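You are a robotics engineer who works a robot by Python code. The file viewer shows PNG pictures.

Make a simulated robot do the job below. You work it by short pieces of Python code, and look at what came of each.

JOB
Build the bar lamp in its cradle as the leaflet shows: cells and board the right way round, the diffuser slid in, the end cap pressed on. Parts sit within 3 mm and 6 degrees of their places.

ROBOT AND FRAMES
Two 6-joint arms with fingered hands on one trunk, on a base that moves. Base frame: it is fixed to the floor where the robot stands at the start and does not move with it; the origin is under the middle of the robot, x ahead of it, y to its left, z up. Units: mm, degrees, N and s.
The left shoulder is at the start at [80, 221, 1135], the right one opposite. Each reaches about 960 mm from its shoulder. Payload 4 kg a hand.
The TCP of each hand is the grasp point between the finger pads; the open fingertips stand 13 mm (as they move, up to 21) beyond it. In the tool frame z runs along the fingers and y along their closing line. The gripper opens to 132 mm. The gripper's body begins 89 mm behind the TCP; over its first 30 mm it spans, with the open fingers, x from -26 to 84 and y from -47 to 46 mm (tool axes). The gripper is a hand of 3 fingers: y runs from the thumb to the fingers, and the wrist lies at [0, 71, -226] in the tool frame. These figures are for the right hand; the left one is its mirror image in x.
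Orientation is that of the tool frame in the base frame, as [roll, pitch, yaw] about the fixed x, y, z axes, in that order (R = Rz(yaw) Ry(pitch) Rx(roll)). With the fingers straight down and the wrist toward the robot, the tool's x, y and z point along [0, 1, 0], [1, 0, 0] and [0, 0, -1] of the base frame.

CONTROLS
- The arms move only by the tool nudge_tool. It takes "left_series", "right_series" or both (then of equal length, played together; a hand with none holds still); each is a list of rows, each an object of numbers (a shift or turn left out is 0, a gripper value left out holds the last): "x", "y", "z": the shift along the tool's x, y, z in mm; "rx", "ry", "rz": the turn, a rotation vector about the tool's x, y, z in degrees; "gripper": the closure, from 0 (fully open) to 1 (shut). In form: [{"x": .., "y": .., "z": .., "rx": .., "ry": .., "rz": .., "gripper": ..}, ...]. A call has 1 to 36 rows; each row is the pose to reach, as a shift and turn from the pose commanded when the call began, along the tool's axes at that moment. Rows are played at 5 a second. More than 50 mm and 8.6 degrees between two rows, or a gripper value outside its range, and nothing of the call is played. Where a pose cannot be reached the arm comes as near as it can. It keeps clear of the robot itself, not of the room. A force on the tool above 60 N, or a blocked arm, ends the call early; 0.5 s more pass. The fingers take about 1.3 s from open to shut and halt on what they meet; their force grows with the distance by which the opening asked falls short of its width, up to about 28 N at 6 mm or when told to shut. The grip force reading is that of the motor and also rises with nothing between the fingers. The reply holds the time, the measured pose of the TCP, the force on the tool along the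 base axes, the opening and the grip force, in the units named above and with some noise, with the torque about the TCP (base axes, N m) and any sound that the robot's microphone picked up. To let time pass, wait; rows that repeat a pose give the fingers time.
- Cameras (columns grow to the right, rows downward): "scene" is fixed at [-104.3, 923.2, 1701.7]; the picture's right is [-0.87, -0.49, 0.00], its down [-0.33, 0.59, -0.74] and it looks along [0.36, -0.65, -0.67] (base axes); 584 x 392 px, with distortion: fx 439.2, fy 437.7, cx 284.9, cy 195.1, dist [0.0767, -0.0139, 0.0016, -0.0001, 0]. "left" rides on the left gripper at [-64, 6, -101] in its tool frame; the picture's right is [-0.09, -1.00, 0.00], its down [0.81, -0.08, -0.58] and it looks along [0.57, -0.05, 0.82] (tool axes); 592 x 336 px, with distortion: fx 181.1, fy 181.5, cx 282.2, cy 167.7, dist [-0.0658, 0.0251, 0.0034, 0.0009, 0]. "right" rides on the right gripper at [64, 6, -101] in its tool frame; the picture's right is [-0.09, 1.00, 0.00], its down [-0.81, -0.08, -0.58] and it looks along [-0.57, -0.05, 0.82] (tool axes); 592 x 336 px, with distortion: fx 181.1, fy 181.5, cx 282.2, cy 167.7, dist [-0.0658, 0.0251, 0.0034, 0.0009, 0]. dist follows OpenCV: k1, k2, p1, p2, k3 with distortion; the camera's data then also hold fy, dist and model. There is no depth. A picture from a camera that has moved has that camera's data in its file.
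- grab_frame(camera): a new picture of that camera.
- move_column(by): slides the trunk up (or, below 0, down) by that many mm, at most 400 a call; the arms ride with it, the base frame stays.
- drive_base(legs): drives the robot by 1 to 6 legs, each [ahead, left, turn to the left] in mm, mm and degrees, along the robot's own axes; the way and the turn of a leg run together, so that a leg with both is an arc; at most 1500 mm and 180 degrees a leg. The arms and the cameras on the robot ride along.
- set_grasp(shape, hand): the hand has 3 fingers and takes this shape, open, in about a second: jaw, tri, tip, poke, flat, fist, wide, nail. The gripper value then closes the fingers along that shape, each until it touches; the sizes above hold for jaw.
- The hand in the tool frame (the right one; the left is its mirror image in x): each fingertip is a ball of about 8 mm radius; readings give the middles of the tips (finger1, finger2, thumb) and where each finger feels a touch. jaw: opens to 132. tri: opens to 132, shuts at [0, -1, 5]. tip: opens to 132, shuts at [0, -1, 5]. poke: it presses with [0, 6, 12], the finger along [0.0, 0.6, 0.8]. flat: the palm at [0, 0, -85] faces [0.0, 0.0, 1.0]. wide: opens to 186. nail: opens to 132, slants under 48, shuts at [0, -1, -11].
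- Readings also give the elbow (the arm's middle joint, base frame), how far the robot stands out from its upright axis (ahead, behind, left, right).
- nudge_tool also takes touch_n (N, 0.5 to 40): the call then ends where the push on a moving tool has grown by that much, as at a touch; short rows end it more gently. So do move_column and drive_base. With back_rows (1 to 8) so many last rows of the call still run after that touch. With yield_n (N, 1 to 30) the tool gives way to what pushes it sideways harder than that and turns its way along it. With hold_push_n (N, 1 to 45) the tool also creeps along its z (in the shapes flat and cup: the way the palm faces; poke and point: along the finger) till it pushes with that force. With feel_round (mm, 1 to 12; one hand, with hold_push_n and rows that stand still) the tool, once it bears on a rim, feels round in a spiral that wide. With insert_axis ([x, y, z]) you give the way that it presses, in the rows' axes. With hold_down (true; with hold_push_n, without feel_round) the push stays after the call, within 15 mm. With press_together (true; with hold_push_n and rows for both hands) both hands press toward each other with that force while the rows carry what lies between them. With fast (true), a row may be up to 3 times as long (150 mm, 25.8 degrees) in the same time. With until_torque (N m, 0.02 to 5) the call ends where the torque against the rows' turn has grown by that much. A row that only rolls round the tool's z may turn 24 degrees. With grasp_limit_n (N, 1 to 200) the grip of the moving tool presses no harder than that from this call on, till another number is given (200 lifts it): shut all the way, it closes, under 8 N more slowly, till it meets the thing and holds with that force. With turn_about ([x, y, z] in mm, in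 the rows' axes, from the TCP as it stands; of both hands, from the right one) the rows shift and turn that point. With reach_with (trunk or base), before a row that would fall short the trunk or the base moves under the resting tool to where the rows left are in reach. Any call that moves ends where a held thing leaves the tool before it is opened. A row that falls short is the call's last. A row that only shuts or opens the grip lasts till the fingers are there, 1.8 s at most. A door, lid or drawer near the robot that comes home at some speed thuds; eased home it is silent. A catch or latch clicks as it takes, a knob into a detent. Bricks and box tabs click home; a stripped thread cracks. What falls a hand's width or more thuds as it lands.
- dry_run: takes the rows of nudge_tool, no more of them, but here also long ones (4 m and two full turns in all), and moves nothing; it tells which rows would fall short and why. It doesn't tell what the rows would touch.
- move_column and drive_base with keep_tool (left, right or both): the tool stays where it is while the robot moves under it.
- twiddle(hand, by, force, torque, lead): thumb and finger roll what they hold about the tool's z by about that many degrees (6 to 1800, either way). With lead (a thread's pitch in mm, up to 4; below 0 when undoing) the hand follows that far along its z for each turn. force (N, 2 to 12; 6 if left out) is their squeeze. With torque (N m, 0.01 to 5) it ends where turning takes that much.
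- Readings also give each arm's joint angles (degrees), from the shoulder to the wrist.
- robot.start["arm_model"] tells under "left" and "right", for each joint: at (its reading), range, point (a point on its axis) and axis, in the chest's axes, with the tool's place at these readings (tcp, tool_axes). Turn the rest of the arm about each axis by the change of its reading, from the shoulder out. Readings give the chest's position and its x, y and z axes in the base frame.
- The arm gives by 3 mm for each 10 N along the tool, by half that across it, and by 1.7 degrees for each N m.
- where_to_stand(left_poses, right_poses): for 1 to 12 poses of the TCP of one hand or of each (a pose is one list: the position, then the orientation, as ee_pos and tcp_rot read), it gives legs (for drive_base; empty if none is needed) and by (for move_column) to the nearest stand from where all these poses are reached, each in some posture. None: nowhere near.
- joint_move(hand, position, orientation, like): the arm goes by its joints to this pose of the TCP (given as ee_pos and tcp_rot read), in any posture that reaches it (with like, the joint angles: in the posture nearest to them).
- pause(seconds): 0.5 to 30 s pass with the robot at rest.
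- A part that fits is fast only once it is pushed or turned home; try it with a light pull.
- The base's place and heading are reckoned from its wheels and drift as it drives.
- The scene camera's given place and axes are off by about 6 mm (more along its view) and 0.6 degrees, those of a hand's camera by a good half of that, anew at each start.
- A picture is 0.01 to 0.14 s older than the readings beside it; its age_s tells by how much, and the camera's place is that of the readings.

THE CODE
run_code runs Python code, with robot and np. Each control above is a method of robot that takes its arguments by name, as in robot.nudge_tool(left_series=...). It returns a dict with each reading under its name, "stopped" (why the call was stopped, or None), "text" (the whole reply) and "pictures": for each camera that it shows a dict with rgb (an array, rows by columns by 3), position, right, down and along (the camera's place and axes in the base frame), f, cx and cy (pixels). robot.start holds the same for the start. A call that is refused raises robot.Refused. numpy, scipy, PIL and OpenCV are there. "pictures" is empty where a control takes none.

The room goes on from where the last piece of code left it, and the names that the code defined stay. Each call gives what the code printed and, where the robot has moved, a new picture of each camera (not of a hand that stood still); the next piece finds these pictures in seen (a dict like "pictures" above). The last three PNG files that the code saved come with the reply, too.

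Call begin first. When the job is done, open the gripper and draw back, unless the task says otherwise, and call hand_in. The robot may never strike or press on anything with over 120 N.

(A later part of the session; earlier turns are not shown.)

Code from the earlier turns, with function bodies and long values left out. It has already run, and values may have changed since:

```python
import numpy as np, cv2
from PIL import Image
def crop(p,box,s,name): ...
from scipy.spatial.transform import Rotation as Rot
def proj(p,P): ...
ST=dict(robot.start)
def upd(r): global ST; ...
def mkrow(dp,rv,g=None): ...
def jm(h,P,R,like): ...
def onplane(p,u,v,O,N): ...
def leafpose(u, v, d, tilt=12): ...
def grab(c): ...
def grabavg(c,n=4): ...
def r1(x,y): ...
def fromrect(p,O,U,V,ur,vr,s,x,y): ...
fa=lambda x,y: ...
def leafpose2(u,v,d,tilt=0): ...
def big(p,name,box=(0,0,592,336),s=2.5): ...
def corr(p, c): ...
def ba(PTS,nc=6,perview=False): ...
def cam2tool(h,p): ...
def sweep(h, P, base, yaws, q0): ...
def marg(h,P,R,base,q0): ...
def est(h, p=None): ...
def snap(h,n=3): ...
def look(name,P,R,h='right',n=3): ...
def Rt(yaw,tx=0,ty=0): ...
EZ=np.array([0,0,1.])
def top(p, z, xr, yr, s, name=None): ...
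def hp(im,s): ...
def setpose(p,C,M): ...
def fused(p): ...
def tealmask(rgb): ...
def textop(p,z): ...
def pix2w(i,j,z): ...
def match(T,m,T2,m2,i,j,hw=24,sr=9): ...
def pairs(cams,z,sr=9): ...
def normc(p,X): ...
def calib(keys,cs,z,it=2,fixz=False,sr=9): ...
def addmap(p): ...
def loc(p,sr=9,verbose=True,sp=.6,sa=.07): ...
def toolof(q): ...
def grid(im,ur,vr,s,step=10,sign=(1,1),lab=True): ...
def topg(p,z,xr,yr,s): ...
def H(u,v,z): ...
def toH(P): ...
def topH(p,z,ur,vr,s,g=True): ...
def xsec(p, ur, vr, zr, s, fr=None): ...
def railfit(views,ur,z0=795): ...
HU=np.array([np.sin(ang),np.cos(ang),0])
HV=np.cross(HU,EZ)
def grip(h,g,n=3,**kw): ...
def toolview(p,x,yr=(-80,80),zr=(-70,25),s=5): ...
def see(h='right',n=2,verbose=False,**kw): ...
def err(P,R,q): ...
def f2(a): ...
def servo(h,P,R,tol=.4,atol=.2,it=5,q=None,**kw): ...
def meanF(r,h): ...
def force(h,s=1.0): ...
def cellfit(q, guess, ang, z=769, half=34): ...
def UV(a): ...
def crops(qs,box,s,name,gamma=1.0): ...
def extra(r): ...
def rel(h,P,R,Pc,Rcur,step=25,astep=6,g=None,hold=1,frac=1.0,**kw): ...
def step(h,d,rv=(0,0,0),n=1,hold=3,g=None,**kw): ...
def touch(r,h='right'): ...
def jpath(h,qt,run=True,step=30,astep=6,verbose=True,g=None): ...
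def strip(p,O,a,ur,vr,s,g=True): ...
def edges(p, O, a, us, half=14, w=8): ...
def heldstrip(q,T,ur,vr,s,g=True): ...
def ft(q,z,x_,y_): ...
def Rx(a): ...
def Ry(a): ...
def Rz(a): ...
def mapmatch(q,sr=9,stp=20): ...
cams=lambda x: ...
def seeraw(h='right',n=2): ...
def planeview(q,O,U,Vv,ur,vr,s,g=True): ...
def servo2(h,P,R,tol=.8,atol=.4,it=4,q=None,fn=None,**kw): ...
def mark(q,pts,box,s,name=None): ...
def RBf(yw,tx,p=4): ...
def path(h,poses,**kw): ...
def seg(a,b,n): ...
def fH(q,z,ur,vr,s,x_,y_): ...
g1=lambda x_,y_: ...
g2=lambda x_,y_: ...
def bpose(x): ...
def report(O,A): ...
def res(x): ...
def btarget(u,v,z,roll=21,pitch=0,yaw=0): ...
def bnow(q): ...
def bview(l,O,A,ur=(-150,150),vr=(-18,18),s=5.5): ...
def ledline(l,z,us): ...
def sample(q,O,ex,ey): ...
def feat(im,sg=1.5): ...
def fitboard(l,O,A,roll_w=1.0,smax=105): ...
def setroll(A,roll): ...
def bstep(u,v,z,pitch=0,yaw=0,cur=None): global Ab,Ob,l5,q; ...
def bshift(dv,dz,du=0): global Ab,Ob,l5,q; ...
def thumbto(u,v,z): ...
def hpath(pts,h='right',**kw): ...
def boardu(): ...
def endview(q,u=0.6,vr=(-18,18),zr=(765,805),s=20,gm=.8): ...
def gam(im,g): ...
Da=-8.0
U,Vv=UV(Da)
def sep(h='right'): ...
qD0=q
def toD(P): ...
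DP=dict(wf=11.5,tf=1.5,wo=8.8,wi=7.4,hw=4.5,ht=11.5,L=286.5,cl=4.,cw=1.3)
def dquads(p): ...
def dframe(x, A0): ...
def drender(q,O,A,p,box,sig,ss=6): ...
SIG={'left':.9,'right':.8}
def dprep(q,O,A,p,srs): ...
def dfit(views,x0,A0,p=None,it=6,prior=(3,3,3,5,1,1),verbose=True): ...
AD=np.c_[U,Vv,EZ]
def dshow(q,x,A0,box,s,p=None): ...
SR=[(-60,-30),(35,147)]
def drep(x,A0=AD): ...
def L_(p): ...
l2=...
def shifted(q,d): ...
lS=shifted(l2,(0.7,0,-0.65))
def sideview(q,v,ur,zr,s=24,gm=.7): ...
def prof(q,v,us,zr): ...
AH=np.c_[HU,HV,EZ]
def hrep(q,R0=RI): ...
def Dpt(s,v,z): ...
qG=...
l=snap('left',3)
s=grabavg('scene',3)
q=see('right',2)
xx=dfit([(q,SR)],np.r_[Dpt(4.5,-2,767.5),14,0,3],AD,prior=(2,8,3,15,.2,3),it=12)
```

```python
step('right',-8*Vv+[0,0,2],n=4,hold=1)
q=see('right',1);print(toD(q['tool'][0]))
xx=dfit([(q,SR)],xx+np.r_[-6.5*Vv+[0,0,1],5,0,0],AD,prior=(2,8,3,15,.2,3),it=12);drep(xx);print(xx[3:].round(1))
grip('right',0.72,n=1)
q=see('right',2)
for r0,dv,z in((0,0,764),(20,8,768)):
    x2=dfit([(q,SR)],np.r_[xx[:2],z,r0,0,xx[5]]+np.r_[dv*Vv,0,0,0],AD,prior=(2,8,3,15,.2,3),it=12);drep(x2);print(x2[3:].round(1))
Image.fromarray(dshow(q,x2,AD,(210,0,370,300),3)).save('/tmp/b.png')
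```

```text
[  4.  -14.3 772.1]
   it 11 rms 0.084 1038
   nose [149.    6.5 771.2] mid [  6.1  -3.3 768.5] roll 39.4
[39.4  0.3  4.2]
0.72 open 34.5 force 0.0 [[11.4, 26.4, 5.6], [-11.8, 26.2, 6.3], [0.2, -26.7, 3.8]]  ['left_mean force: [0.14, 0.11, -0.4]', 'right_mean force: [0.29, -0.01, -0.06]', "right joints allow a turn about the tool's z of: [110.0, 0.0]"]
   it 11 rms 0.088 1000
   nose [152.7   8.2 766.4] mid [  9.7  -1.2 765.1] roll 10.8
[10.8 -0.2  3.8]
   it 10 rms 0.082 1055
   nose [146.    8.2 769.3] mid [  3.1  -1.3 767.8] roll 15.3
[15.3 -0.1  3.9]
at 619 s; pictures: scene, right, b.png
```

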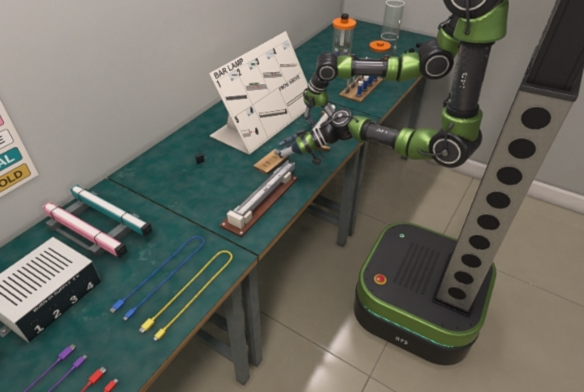

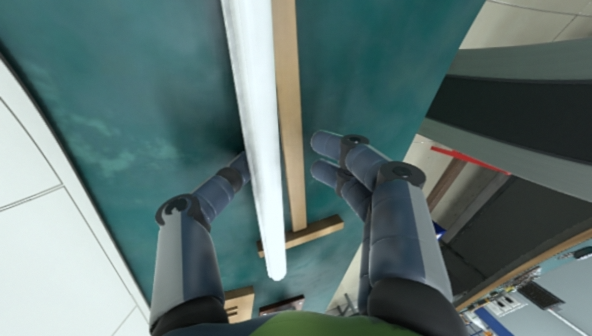

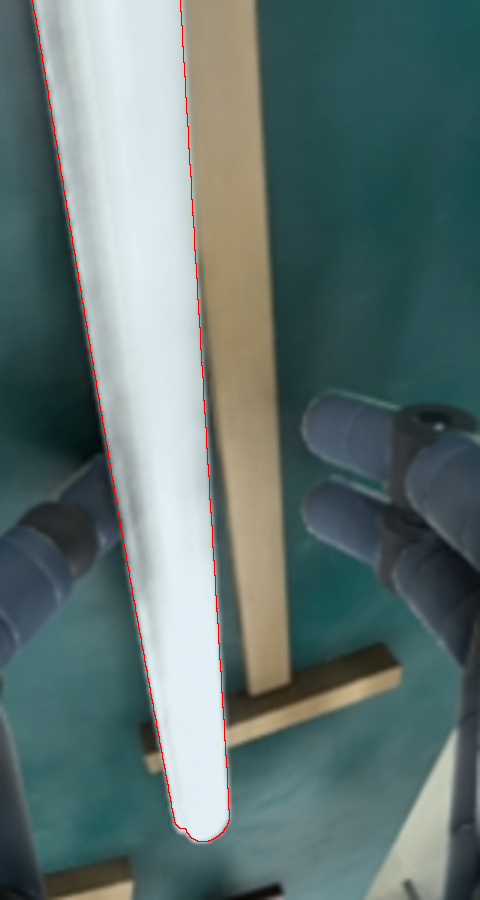

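```python
step('right',8*Vv+[0,0,1],n=2,hold=2,g=0.64)
q=see('right',2);print(toD(q['tool'][0]),force('right',.5))
x2=dfit([(q,SR)],np.r_[x2[:2],764,0,0,x2[5]],AD,prior=(2,8,1,5,.2,3),it=12);drep(x2);print(x2[3:].round(1))
P,R=q['tool'];print([toD(P+R@t) for t in np.array(ST['right_fingertips'])])
Image.fromarray(dshow(q,x2,AD,(210,0,370,300),3)).save('/tmp/b.png')
```

```text
[  4.   -7.5 773.5] [-1.  -0.1  2.9]
   it 11 rms 0.104 1030
   nose [144.7   9.5 765. ] mid [  1.7   0.  764. ] roll -0.2
[-0.2 -0.4  3.8]
[array([ -7.6, -40.7, 777.6]), array([ 16.7, -39.5, 776.8]), array([  3.3,  22.8, 759.9])]
at 620 s; pictures: scene, right, b.png
```

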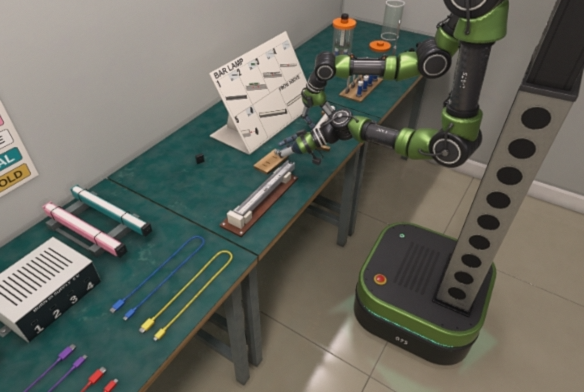

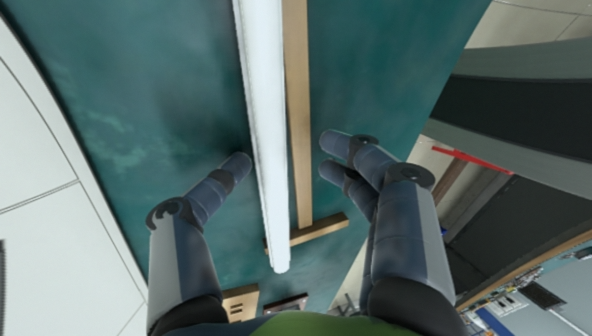

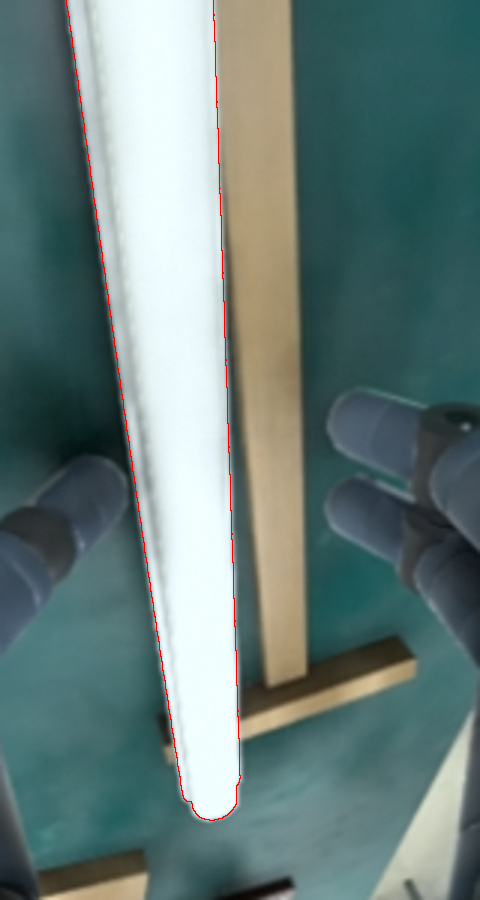

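```python
step('right',3*Vv+[0,0,22],n=2,hold=1)
q=see('right',2)
xR=dfit([(q,[(-70,147)])],np.r_[x2[:2],764.1,0,0,x2[5]],AD,prior=(3,3,.1,.2,.05,1),it=8);drep(xR);print(xR[3:])
O_,A_=dframe(xR,AD);U2,V2=A_[:,0]*[1,1,0],A_[:,1]*[1,1,0]
yawD=np.degrees(np.arctan2(-U2[1],-U2[0]));print(yawD)
RD4=Rt(yawD,-15.7);G5=O_*[1,1,0]+2.85*V2+[0,0,771.35]
rel('right',G5+[0,0,20],RD4,*q['tool'],g=0.8)
q=servo('right',G5+[0,0,12],RD4,tol=.8,atol=.4,it=2)
r=rel('right',G5+[0,0,5],RD4,*q['tool'],step=5);q=see('right',1)
r=rel('right',G5,RD4,*q['tool'],step=5)
q=see('right',3,True);print(err(G5,RD4,q),force('right',.5),ST['right_fingertips'])
P,R=q['tool'];print([toD(P+R@t) for t in np.array(ST['right_fingertips'])])
```

```text
it 1 rms 0.107 1554
   nose [145.3   9.8 764.2] mid [  2.4   0.3 764. ] roll 0.1
[ 0.1 -0.   3.8]
-85.81681965688209
  err [0.15, -0.68, -8.19] [-0.29, -0.12, -0.17] F [-0.7, -0.1, -0.1]
  err [-0.11, 0.82, 0.09] [0.39, 0.16, 0.33] F [-0.6, -0.5, -0.5]
  end [0.24, 0.01, 0.91] [-0.04, -0.17, -0.11] F [0.2, 0.7, -0.2]
loc n 20 med 0.18 dpos [0.74, 0.69, -0.04] drot [-0.04, -0.05, 0.03]
(array([ 0.3, -1.5, -1.3]), array([ 0.2,  0.5, -0.2])) [0.5 0.  0.2] [[11.3, 21.0, 6.1], [-12.2, 20.9, 6.4], [-0.1, -23.2, 4.7]]
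[array([ -6.2, -19.5, 772.3]), array([ 17.2, -18. , 771.9]), array([  2.5,  24.1, 762. ])]
at 625 s; pictures: scene, right
```

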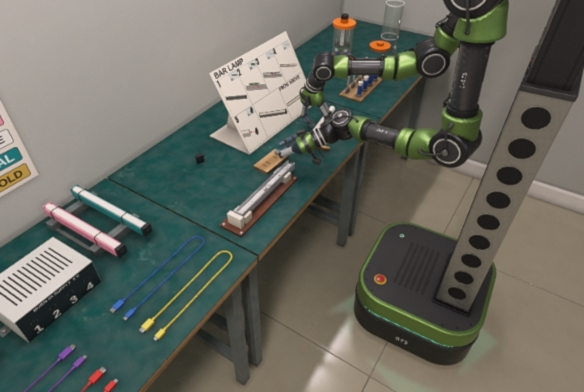

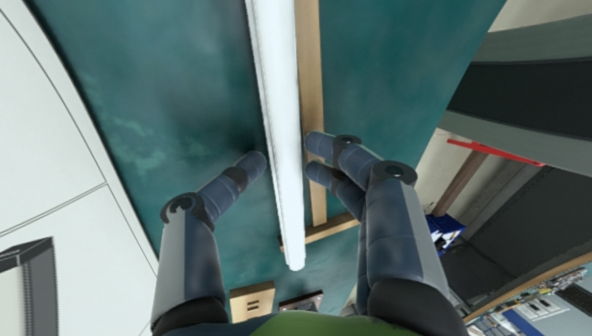

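```python
for i in range(10):
    e,a=err(G5,RD4,q);print(f2(e),f2(a))
    if abs(e[2])<.3 and abs(e@V2)<.7 and abs(a[1])<.5 and abs(a[0])<.5: break
    rel('right',G5,RD4,*q['tool'],frac=.8);q=see('right',2)
else: raise SystemExit
r=grip('right',1.0,n=7,grasp_limit_n=5.5)
q=see('right',2,True);print(toD(q['tool'][0]),force('right',.5),sep())
P,R=q['tool'];print([toD(P+R@t) for t in np.array(ST['right_fingertips'])],[toD(P+R@np.array(t)) for t in ST['right_touch'] if t])
x=dfit([(q,SR)],xR,AD,prior=(1,3,.3,3,.1,1));drep(x);qG=q;xG=x
```

```text
[0.3, -1.5, -1.27] [0.19, 0.46, -0.25]
[0.58, -1.4, 0.49] [-0.19, 0.15, 0.32]
[-0.09, 0.77, 0.26] [-0.02, -0.37, -0.16]
1.0 open 19.3 force 5.6 [[12.3, 15.6, 5.4], [-12.3, 15.4, 5.8], [0.0, -18.2, 3.9]]  ['left_mean force: [0.14, -0.18, 0.0]', 'right_mean force: [0.01, -0.04, 0.64]', 'right_touch: [[11.9, 9.3, 5.7], [-10.6, 9.9, 7.3], [-0.4, -11.6, 3.6]]', "right joints allow a turn about the tool's z of: [100.0, -10.0]"]
loc n 18 med 0.16 dpos [1.79, 1.08, 0.01] drot [-0.03, -0.04, 0.03]
[  1.2   3.2 771. ] [ 0.1 -0.1  0.9] 33.7
[array([-10. , -14. , 770.1]), array([ 14.5, -12.4, 769.7]), array([  0.2,  19.6, 762.2])] [array([-10. ,  -8.9, 767.5]), array([ 12.8,  -8.1, 766.9]), array([ -0.1,  13.9, 764.1])]
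   it 5 rms 0.108 1040
   nose [143.9  11.6 764.9] mid [  1.    1.3 764.1] roll 2.3
at 628 s; pictures: scene, right
```

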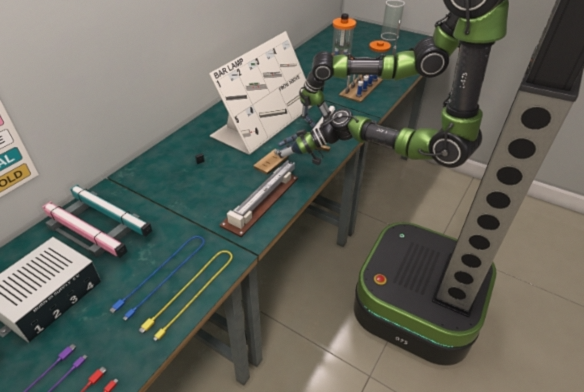

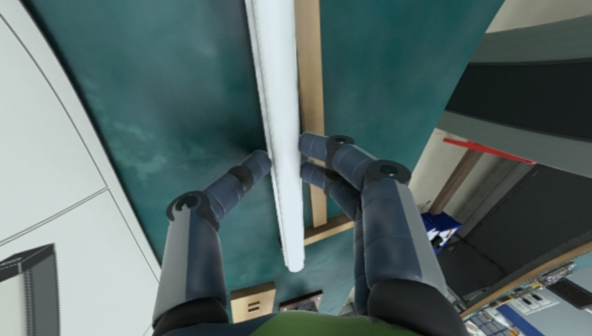

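```python
step('right',[0,0,6],n=3,hold=1)
x=xG+[0,0,5,0,0,0]
for i in range(4):
    F=force('right',.5 if i==0 else 2.5)
    q=see('right',1);P,R=q['tool']
    x=dfit([(q,SR)],np.r_[x[:2],xG[2]+P[2]-qG['tool'][0][2]-.5,x[3:]],AD,verbose=False,it=5,prior=(1,3,.5,4,.5,1));print(ST['time_s'],sep(),ST['right_grip_force'],toD(P),ST['right_touch'],end='');drep(x)
    if abs(x[3])>8: break
crops([qG,q],(235,0,335,300),3.2,'/tmp/a.png')
```

```text
629.8 33.7 4.9 [  0.7   3.  778.1] [[11.9, 9.0, 6.3], [-11.0, 10.1, 5.8], [-0.4, -12.3, 4.8]]   nose [140.2  11.2 772.8] mid [ -2.7   0.6 770.4] roll -0.1
632.3 33.7 5.8 [  0.7   3.  778.3] [[11.1, 9.8, 5.3], [-11.6, 10.1, 5.8], [0.3, -12.7, 5.0]]   nose [138.8  11.3 773.7] mid [ -4.    0.6 770.7] roll -1.0
634.8 33.7 5.5 [  0.7   3.1 778.1] [[11.9, 10.1, 6.1], [-11.0, 9.5, 5.8], [0.1, -11.9, 5.2]]   nose [138.9  11.4 773.3] mid [ -3.9   0.6 770.3] roll -0.8
637.3 35.0 5.3 [  0.7   3.1 778.1] [[12.1, 11.0, 7.4], [-11.1, 9.8, 6.2], [0.0, -10.4, 4.9]]   nose [138.7  13.5 778.9] mid [ -3.7   0.1 770.9] roll 1.8
at 637 s; pictures: scene, right, a.png
```

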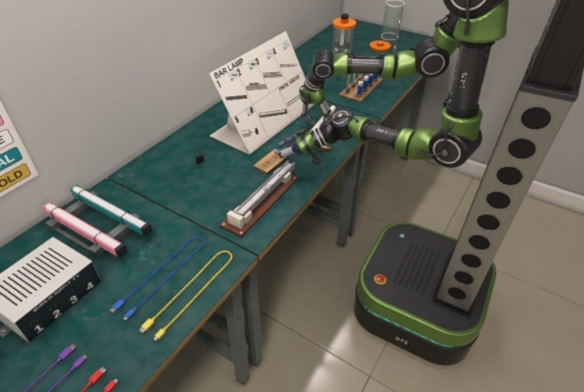

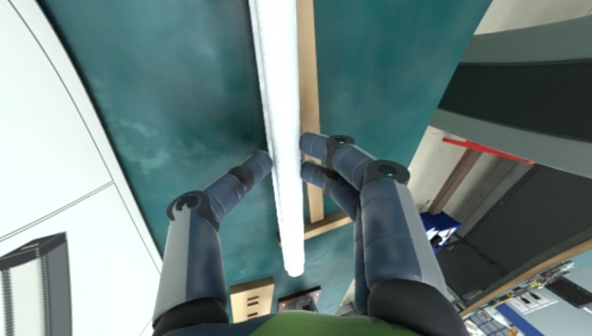

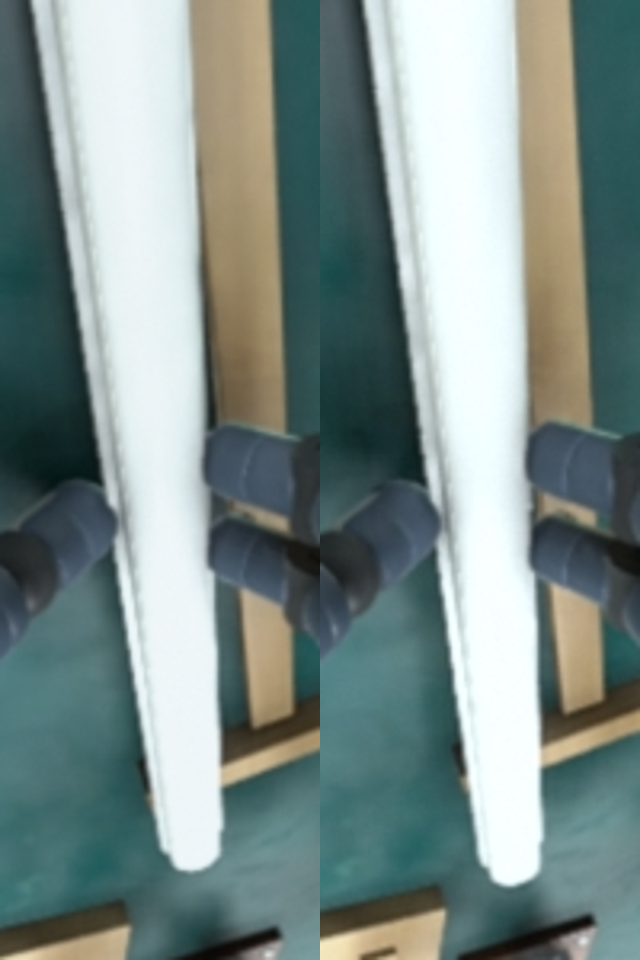

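```python
def Rax(a,deg): return Rot.from_rotvec(np.radians(deg)*np.array(a)).as_matrix()
P,R=q['tool'];O_,A_=dframe(x,AD);O_=O_+4.5*A_[:,0]
d0=A_[:,0]*[1,1,0];dy=np.degrees(np.arctan2(HU[1],HU[0])-np.arctan2(d0[1],d0[0]))
Rm=Rax(HV,-1.5)@Rax(EZ,dy);print(dy,(Rm@A_[:,0])@AH)
Ot=H(-45-143.25,0,791);Pt=Ot+Rm@(P-O_);Rtg=Rm@R
rows=[]
rvT=Rot.from_matrix(R.T@Rtg).as_rotvec()
for f in (.33,.66,1): rows.append(mkrow(R.T@np.array([0,0,(Pt[2]-P[2])*f]),(0,0,0)))
for f in np.linspace(0,1,11)[1:]:
    g=f*f*(3-2*f);d=(Pt-P)*[g,g,1];rows.append(mkrow(R.T@d,np.degrees(rvT)*g))
rows.append(rows[-1])
r=upd(robot.nudge_tool(right_series=rows));print(r['stopped'],extra(r),sep(),ST['right_grip_force'])
q=see('right',2,True);hrep(q,Rtg)
def lgrab(n=2):
    p=grabavg('left',n);o=dict(lS);o['rgb']=p['rgb']
    a=cv2.cvtColor(l2['rgb'],cv2.COLOR_RGB2GRAY).astype(np.float32);b=cv2.cvtColor(np.ascontiguousarray(p['rgb']).astype(np.uint8),cv2.COLOR_RGB2GRAY).astype(np.float32)
    m=np.zeros(a.shape,np.uint8);m[5:125,345:520]=1
    W=np.eye(2,3,dtype=np.float32);cc,W=cv2.findTransformECC(a,b,W,cv2.MOTION_TRANSLATION,(3,50,1e-4),m,3)
    o['rgb']=cv2.warpAffine(np.ascontiguousarray(p['rgb']).astype(np.uint8),W,(592,336),flags=cv2.INTER_CUBIC+cv2.WARP_INVERSE_MAP);o['shift']=W[:,2]
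    return o
l=lgrab();print(l['shift'])
xH=np.r_[Ot,0,0,0]
Image.fromarray(dshow(l,xH,AH,(60,20,400,150),4)[::-1,::-1]).save('/tmp/a.png')
Image.fromarray(dshow(q,xH,AH,(230,0,350,320),3)).save('/tmp/b.png')
```

```text
-6.236550805799587 [ 1. -0.  0.]
None [] 35.3 5.0
loc n 44 med 0.15 dpos [1.16, -1.07, -0.23] drot [0.02, -0.02, 0.03]
  tool [-188.9    2.6  798.5] rot uvz [-0.1 -0.1 -0. ] virt nose [-46.   -1.6 794.5] [-34.7, 17.4, 0.0, 75.8, -15.8, -74.9, -142.1]
[1.1 0.5]
at 640 s; pictures: scene, right, a.png, b.png
```

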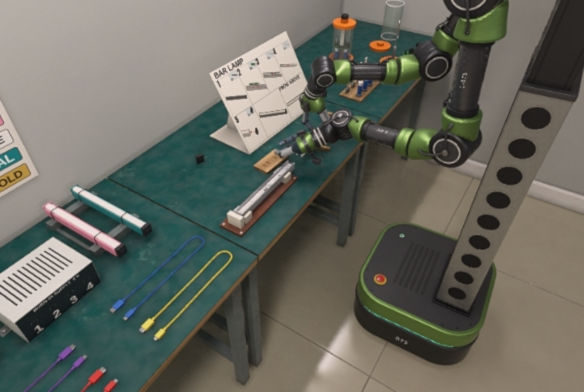

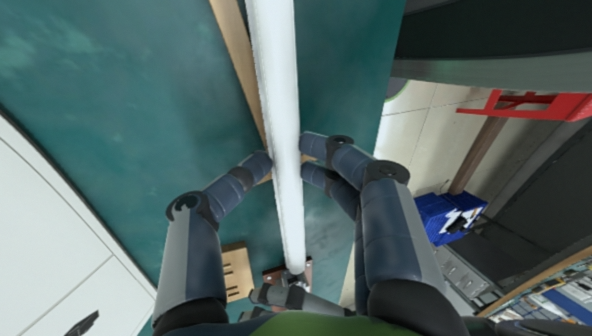

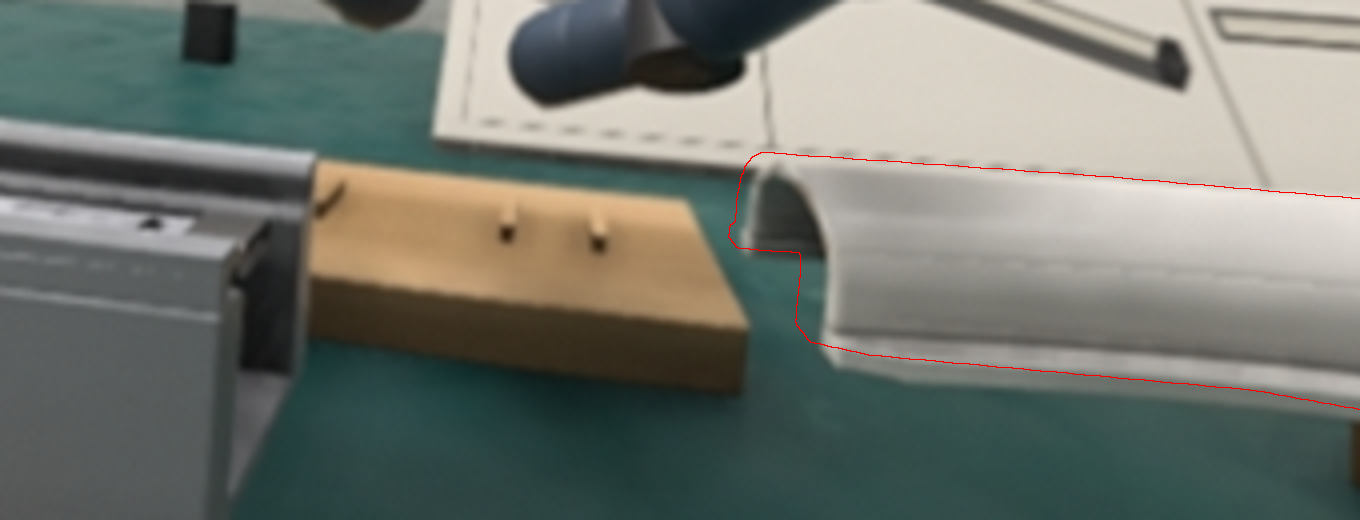

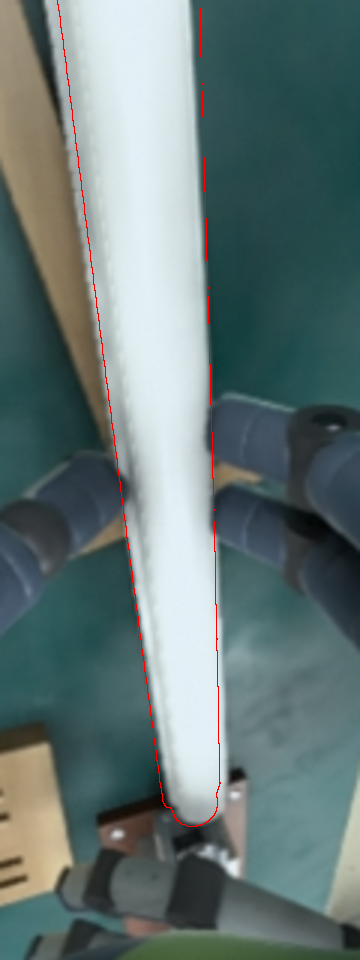

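```python
def hrepD(x):
    O,A=dframe(x,AH);print('   nose',toH(O+A@[143.25,0,0]).round(2),'mid',toH(O).round(2),'roll',round(float(np.degrees(np.arcsin(A[2,1]))),1))
x1=dfit([(q,[(-70,-30),(35,135)])],xH,AH,prior=(.3,3,1,4,.5,2),it=10);hrepD(x1)
Image.fromarray(np.hstack([sideview(l,-13,(-62,-40),(784,806)),sideview(l,6,(-62,-40),(784,806))])).save('/tmp/a.png')
for v,us in ((-13,(-60,-54)),(-13,(-85,-75)),(6,(-51,-49))): print(v,[(float(a),float(b)) for a,b in prof(l,v,us,(780,806))])
```

```text
it 4 rms 0.06 1122
   nose [-45.5  -2.8 790.8] mid [-188.8    0.   791.1] roll 0.2
-13 [(790.2, 8.2), (791.0, -1.0), (791.7, 6.6), (792.4, -1.9), (793.3, -10.0), (794.0, 4.1), (795.2, 1.0), (797.2, 1.7), (797.4, 1.6), (798.1, 1.4), (798.6, 1.3), (799.9, 2.6), (801.3, 1.6), (801.5, 1.6), (802.5, -0.7), (805.3, 3.7)]
-13 [(790.7, 8.2), (791.5, -1.0), (792.2, 10.7), (793.8, -15.3), (794.4, 4.6), (795.2, 1.4), (796.6, 0.8), (797.9, 2.0), (799.1, 2.9), (799.7, -1.5), (800.3, 3.3), (801.5, 1.0), (802.0, 0.9), (804.2, 0.8), (805.3, 1.0)]
6 [(782.9, 0.8), (783.3, 1.0), (783.8, 0.9), (784.1, 0.7), (787.4, 0.8), (790.7, -4.0), (791.0, -4.3), (792.0, 1.8), (792.7, -3.2), (793.6, 1.0), (795.4, 0.7), (796.7, 1.4), (797.1, 2.7), (797.4, 3.8), (797.8, 5.1), (798.2, 7.1), (798.6, 8.2), (798.9, 5.8), (799.4, 2.7), (799.9, 2.3), (800.3, 3.2), (801.2, -4.9), (802.1, 5.0)]
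at 640 s; pictures: a.png
```

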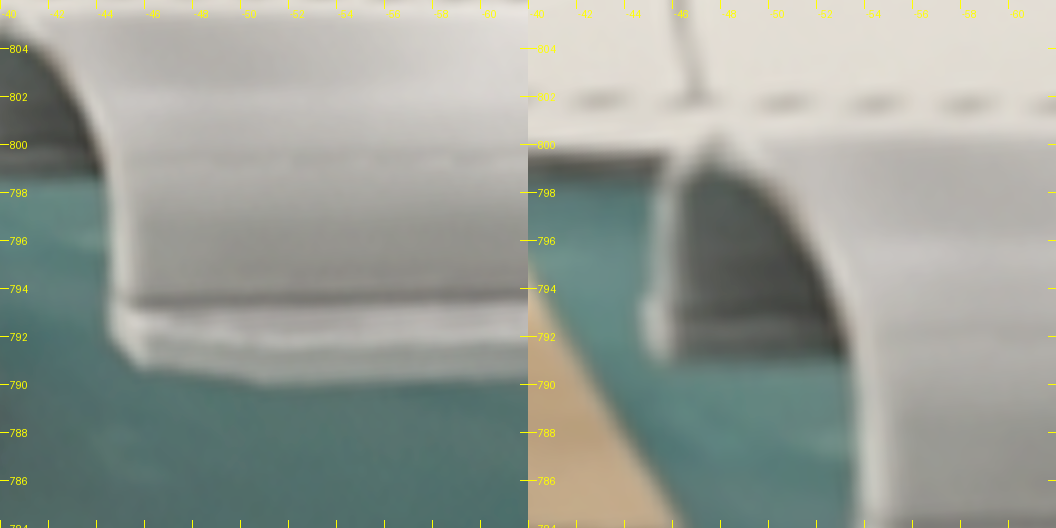

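```python
from scipy.ndimage import map_coordinates
def edgept(l,Pw,tang,nrm,ch,sign,rng=7):
    p0=proj(l,Pw)[0];t=proj(l,Pw+tang)[0]-p0;t/=np.linalg.norm(t);n=np.array([-t[1],t[0]])
    if n@(proj(l,Pw+nrm)[0]-p0)<0: n=-n
    ds=np.arange(-rng,rng+.01,.1);I=l['rgb'][...,ch].astype(float)
    pr=np.mean([map_coordinates(I,[p0[1]+ds*n[1]+k*t[1],p0[0]+ds*n[0]+k*t[0]],order=3,mode='nearest') for k in(-2,-1,0,1,2)],0)
    g=sign*np.gradient(cv2.GaussianBlur(pr[None],(0,0),4)[0])
    from scipy.signal import find_peaks
    pk=find_peaks(g,height=.45*g.max())[0]
    if not len(pk): return None
    i=pk[0];return p0+ds[i]*n,n,g[i]
def leftobs(l,x,far=True):
    O,A=dframe(x,AH);obs=[]
    for s in (135,129,122,113,100):
        m=np.array([s,-11.5,0]);e=edgept(l,O+A@m,A[:,0],EZ,0,1)
        if e: obs.append((m,*e))
    un=toH(O+A@[143.25,0,0])[0]
    m=np.array([143.25,-7.4 if un<-20 else -8.8,4.5]);e=edgept(l,O+A@m,EZ,-HU,2,1,10)
    if e: obs.append((m,*e))
    if far and un<-32:
        m=np.array([141,7.4,0]);e=edgept(l,O+A@m,A[:,0],EZ,1,-1,4)
        if e: obs.append((m,*e))
    return obs
def dfit2(q,l,x0,srs=[(-70,-30),(35,120)],it=8,prior=(5,3,2,3,2,2)):
    x=np.array(x0,float);x0=x.copy()
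    for k in range(it):
        O,A=dframe(x,AH);v=dprep(q,O,A,DP,srs);obs=leftobs(l,x)
        def res(x):
            O,A=dframe(x,AH);r1=((drender(q,O,A,DP,v['box'],SIG['right'])-v['al'])*v['w'])[v['w']>0]
            return np.r_[r1,[1.5*(proj(l,O+A@m)[0]-p)@n for m,p,n,g in obs]]
        r=res(x);hs=[.3,.3,.3,2,.15,.15]
        J=np.array([(res(x+np.eye(6)[i]*hs[i])-res(x-np.eye(6)[i]*hs[i]))/(2*hs[i]) for i in range(6)]).T
        w=1/(1+(r/.2)**2);w[-len(obs):]=1/(1+(r[-len(obs):]/4)**2);Pm=np.diag(.09/np.array(prior,float)**2)
        dx=-np.linalg.solve(J.T@(J*w[:,None])+Pm,J.T@(w*r)+Pm@(x-x0));x+=dx
        if np.abs(dx/hs).max()<.15: break
    print('   it',k,'rms',round(float(np.sqrt((r[:-len(obs)]**2).mean())),3),'left px',(r[-len(obs):]/1.5).round(2));hrepD(x)
    return x
x=dfit2(q,l,x1)
def dmove(x,q,un,vn=0,zn=790.9,vm=0,zm=790.9,roll=None,n=1,hold=1,**kw):
    P,R=q['tool'];O,A=dframe(x,AH)
    Nt=H(un,vn,zn);Ot=H(un-143.25,vm,zm);a=(Nt-Ot)/np.linalg.norm(Nt-Ot);ax=np.cross(A[:,0],a)
    Rm=Rot.from_rotvec(ax).as_matrix()
    if roll is not None: Rm=Rax(a,np.degrees(np.arcsin(A[2,1]))-roll)@Rm
    Pt=Ot+Rm@(P-O);dp=R.T@(Pt-P);rv=R.T@np.degrees(Rot.from_matrix(Rm).as_rotvec())
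    rows=[mkrow(dp*i/n,rv*i/n) for i in range(1,n+1)];rows+=[rows[-1]]*hold
    r=upd(robot.nudge_tool(right_series=rows,**kw));print(' moved',(AH.T@(Pt-P)).round(1),rv.round(2),r['stopped'] or '',ST['right_ft_force'],sep(),ST['time_s'])
    return np.r_[Ot,np.degrees(Rot.from_matrix(AH.T@Rm@A).as_rotvec())]
def dlook(xp):
    q=see('right',2);l=lgrab();x=dfit2(q,l,xp)
    Image.fromarray(dshow(l,x,AH,(120,20,400,150),5)[::-1,::-1]).save('/tmp/a.png');return x,q,l
xp=dmove(x,q,-34,n=2);x,q,l=dlook(xp)
```

```text
it 6 rms 0.076 left px [ 0.4  0.1 -0.6 -1.2  3.3  0.  -0.2]
   nose [-45.8  -2.7 791.1] mid [-189.    -0.2  790.4] roll 1.4
 moved [11.8  0.2  0.5] [-0.  0.  1.]  [0.8, 0.8, 0.1] 35.3 640.9
   it 3 rms 0.068 left px [ 0.3  0.1  0.  -0.1 -0.4  0.   0.1]
   nose [-34.5  -0.1 789.5] mid [-177.8    0.8  791.8] roll 2.0
at 641 s; pictures: scene, right, a.png
```

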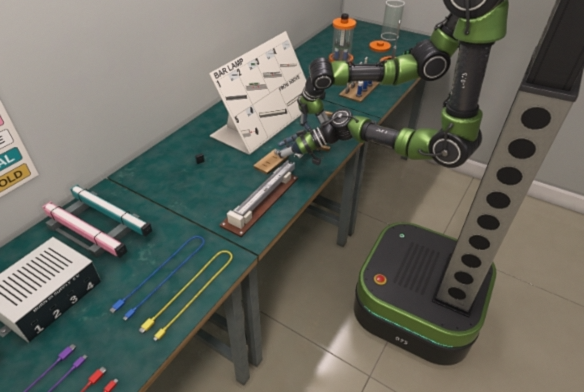

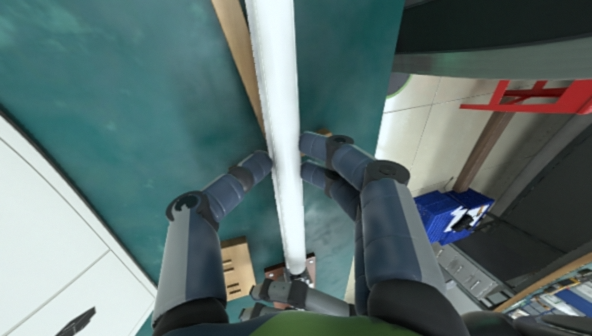

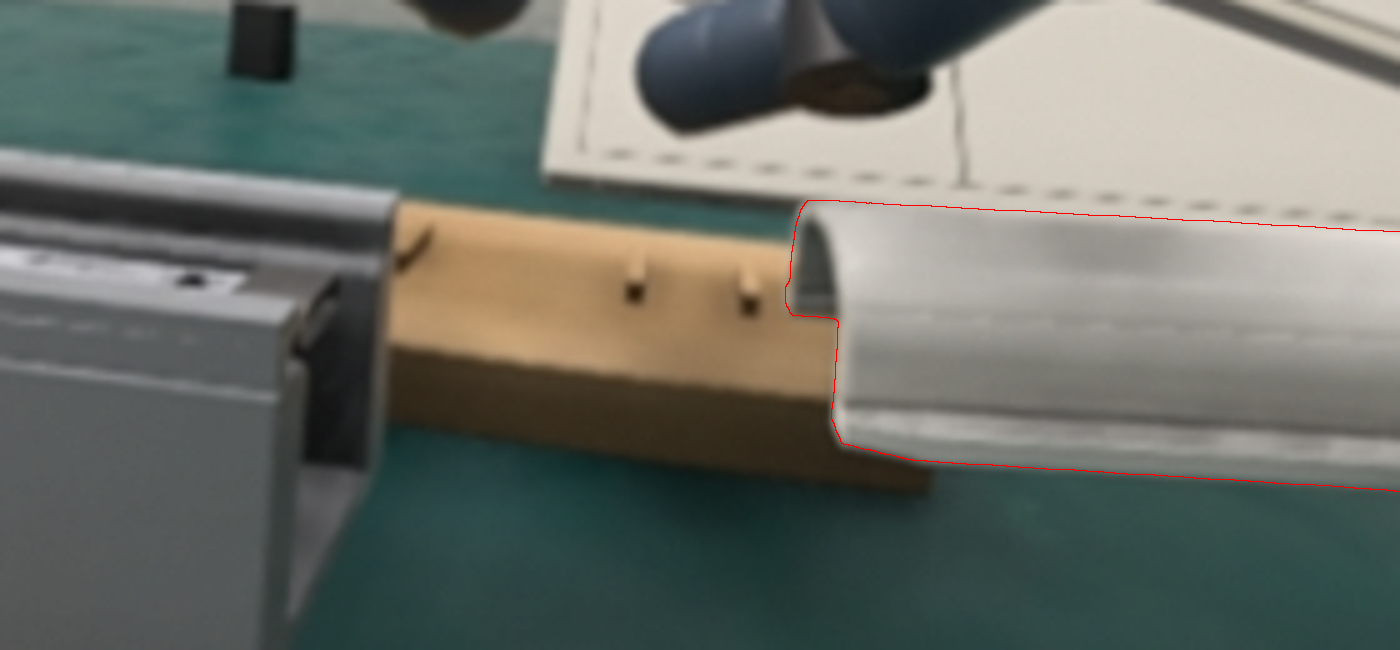

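```python
def dtrans(x,q,un,vn=0,zn=790.9,**kw):
    O,A=dframe(x,AH);N=toH(O+A@[143.25,0,0]);m=toH(O)
    return dmove(x,q,un,vn,zn,m[1]+vn-N[1],m[2]+zn-N[2],**kw)
xp=dmove(x,q,-24,roll=0,n=2);x,q,l=dlook(xp)
xp=dtrans(x,q,-15);x,q,l=dlook(xp)
xp=dtrans(x,q,-6);x,q,l=dlook(xp)
```

```text
moved [10.4 -0.6 -1. ] [-2. -1.  0.]  [0.3, 0.3, 0.0] 34.1 641.9
   it 3 rms 0.072 left px [ 0.1  0.  -0.1 -0.1 -0.1  0.1]
   nose [-23.3  -0.  790.4] mid [-166.6    0.   791. ] roll 3.1
 moved [8.3 0.  0.5] [ 0. -0. -0.]  [0.1, 0.0, -0.5] 34.1 642.5
   it 3 rms 0.086 left px [ 0.1  0.1  0.  -0.1  0.   0. ]
   nose [-14.4  -1.  789.5] mid [-157.6    0.7  791.9] roll 4.1
 moved [8.4 1.  1.4] [-0. -0.  0.]  [-0.6, -0.9, -0.8] 34.1 643.2
   it 3 rms 0.097 left px [-0.2  0.   0.1  0.1 -0.1  0. ]
   nose [ -4.8   0.5 790.8] mid [-148.1    2.1  792.9] roll 2.9
at 643 s; pictures: scene, right, a.png
```

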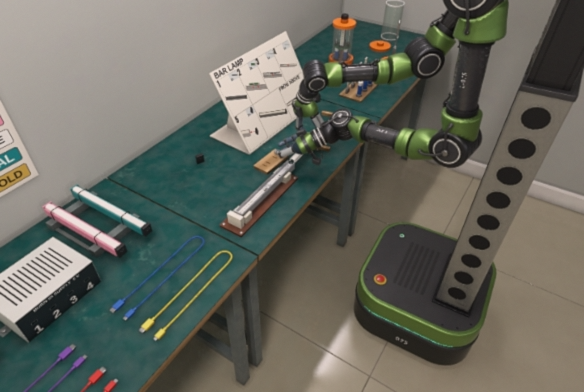

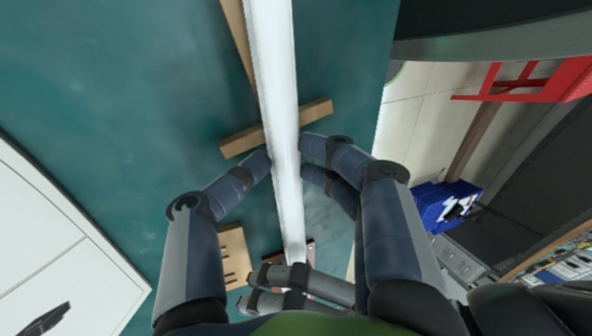

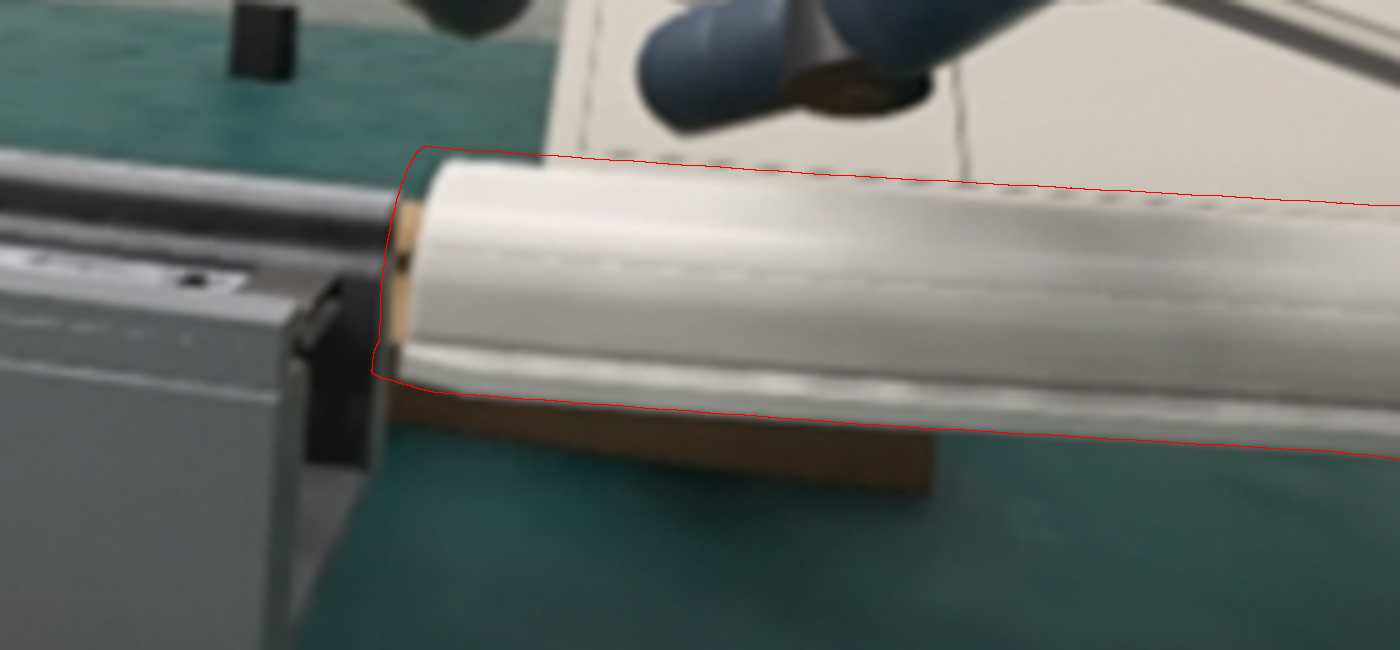

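```python
DP['ht']=11.2
def leftobs(l,x,far=True):
    O,A=dframe(x,AH);obs=[];un=toH(O+A@[143.25,0,0])[0]
    s0=min(135,143.25-un-4)
    for s in s0-np.array([0,6,13,22,35]):
        m=np.array([s,-11.5,0]);e=edgept(l,O+A@m,A[:,0],EZ,2,1)
        if e: obs.append((m,*e))
    m=np.array([143.25,-1,11.1]);e=edgept(l,O+A@m,EZ,-HU,2,1,9)
    m=np.array([143.25,-7.6,8.0]);e=edgept(l,O+A@m,EZ,-HU,2,1,9)
    if e: obs.append((m,*e))
    return obs
def setroll(x,r=0):
    x=x.copy();x[3]=r;return x
x=dfit2(q,l,setroll(x)-np.r_[2*HU,0,0,0],prior=(5,3,2,.05,2,2))
Image.fromarray(dshow(l,x,AH,(220,20,400,150),7)[::-1,::-1]).save('/tmp/b.png')
xp=dtrans(x,q,3.5,n=8,hold=1,touch_n=1.5)
q=see('right',2);l=lgrab();print(force('right',.5))
x=dfit2(q,l,setroll(xp)-np.r_[1.5*HU,0,0,0],srs=[(-70,-30),(35,105)],prior=(5,3,2,.05,2,2))
Image.fromarray(dshow(l,x,AH,(220,20,400,150),7)[::-1,::-1]).save('/tmp/a.png')
```

```text
it 3 rms 0.094 left px [ 0.1  0.1  0.1  0.1 -0.4  0. ]
   nose [ -5.3   0.4 790.4] mid [-148.5    1.9  792.1] roll -0.0
 moved [ 8.8 -0.4  0.5] [-0. -0.  0.] stopped in row 9 (right hand): the force on the tool changed by as much as was asked; the commanded pose now lies on the row's line, as far along as the tool got [-0.4, -0.7, 0.1] 33.4 645.4
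[-0.1 -0.6  0. ]
   it 4 rms 0.078 left px [ 0.2  0.1  0.1  0.  -0.5  0. ]
   nose [ -0.2  -2.3 790.5] mid [-143.4   -0.   792.1] roll 0.0
at 646 s; pictures: scene, right, b.png, a.png
```

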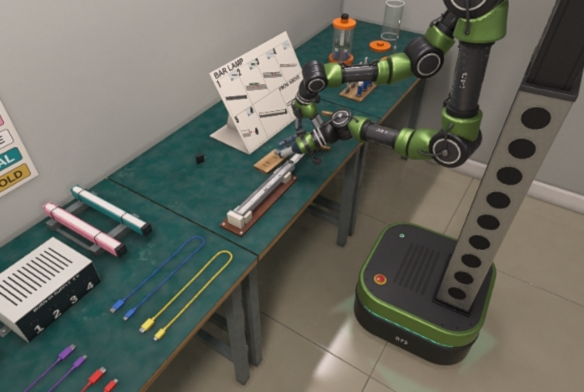

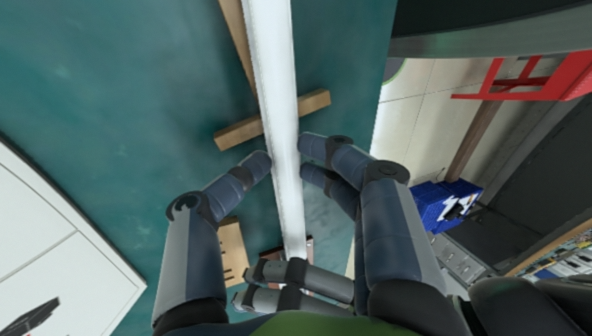

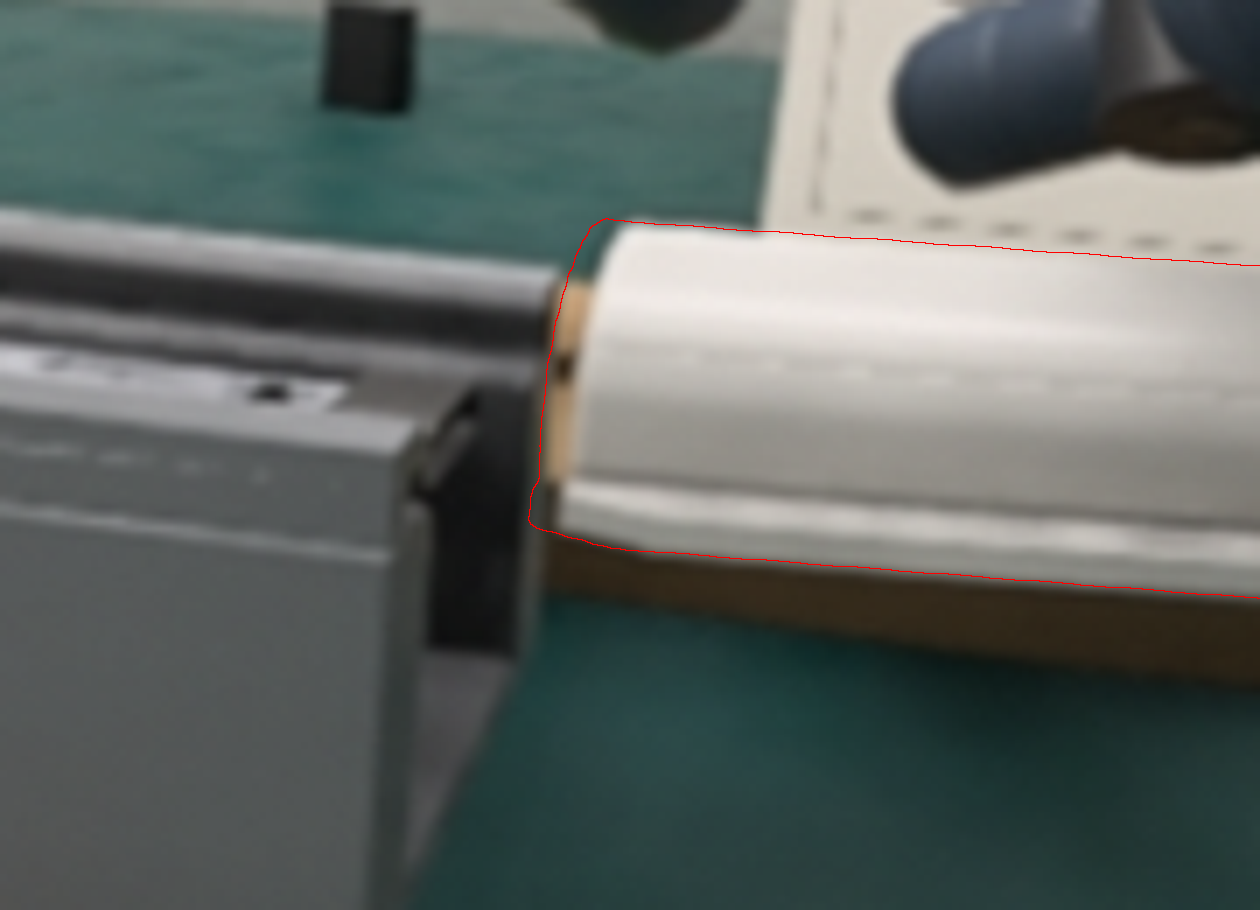

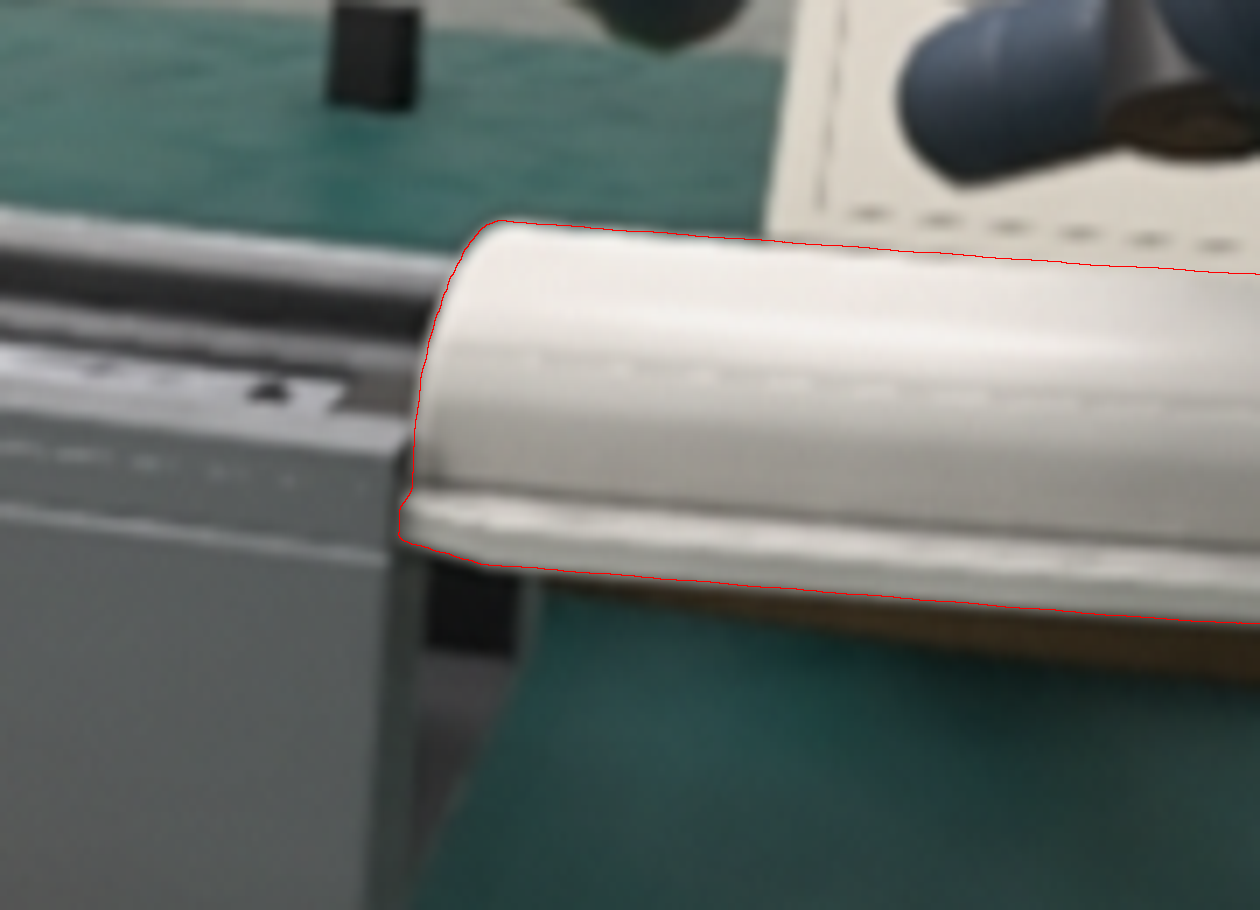

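```python
def dlook(xp,smax=105):
    q=see('right',2);l=lgrab();x=dfit2(q,l,setroll(xp),srs=[(-70,-30),(35,smax)],prior=(5,3,2,.05,2,2))
    Image.fromarray(dshow(l,x,AH,(220,20,420,150),6)[::-1,::-1]).save('/tmp/a.png');return x,q,l
xp=dmove(x,q,-2.5,0,790.9,0,791.5,n=1,hold=1);x,q,l=dlook(xp)
```

```text
moved [-2.4  0.  -0.6] [-0.  -0.7  0.7]  [0.3, 0.9, -0.2] 33.4 646.6
   it 4 rms 0.081 left px [ 0.2  0.1  0.   0.1 -0.4  0. ]
   nose [ -2.   -1.3 791.3] mid [-145.3   -0.2  791.2] roll 0.0
at 647 s; pictures: scene, a.png
```

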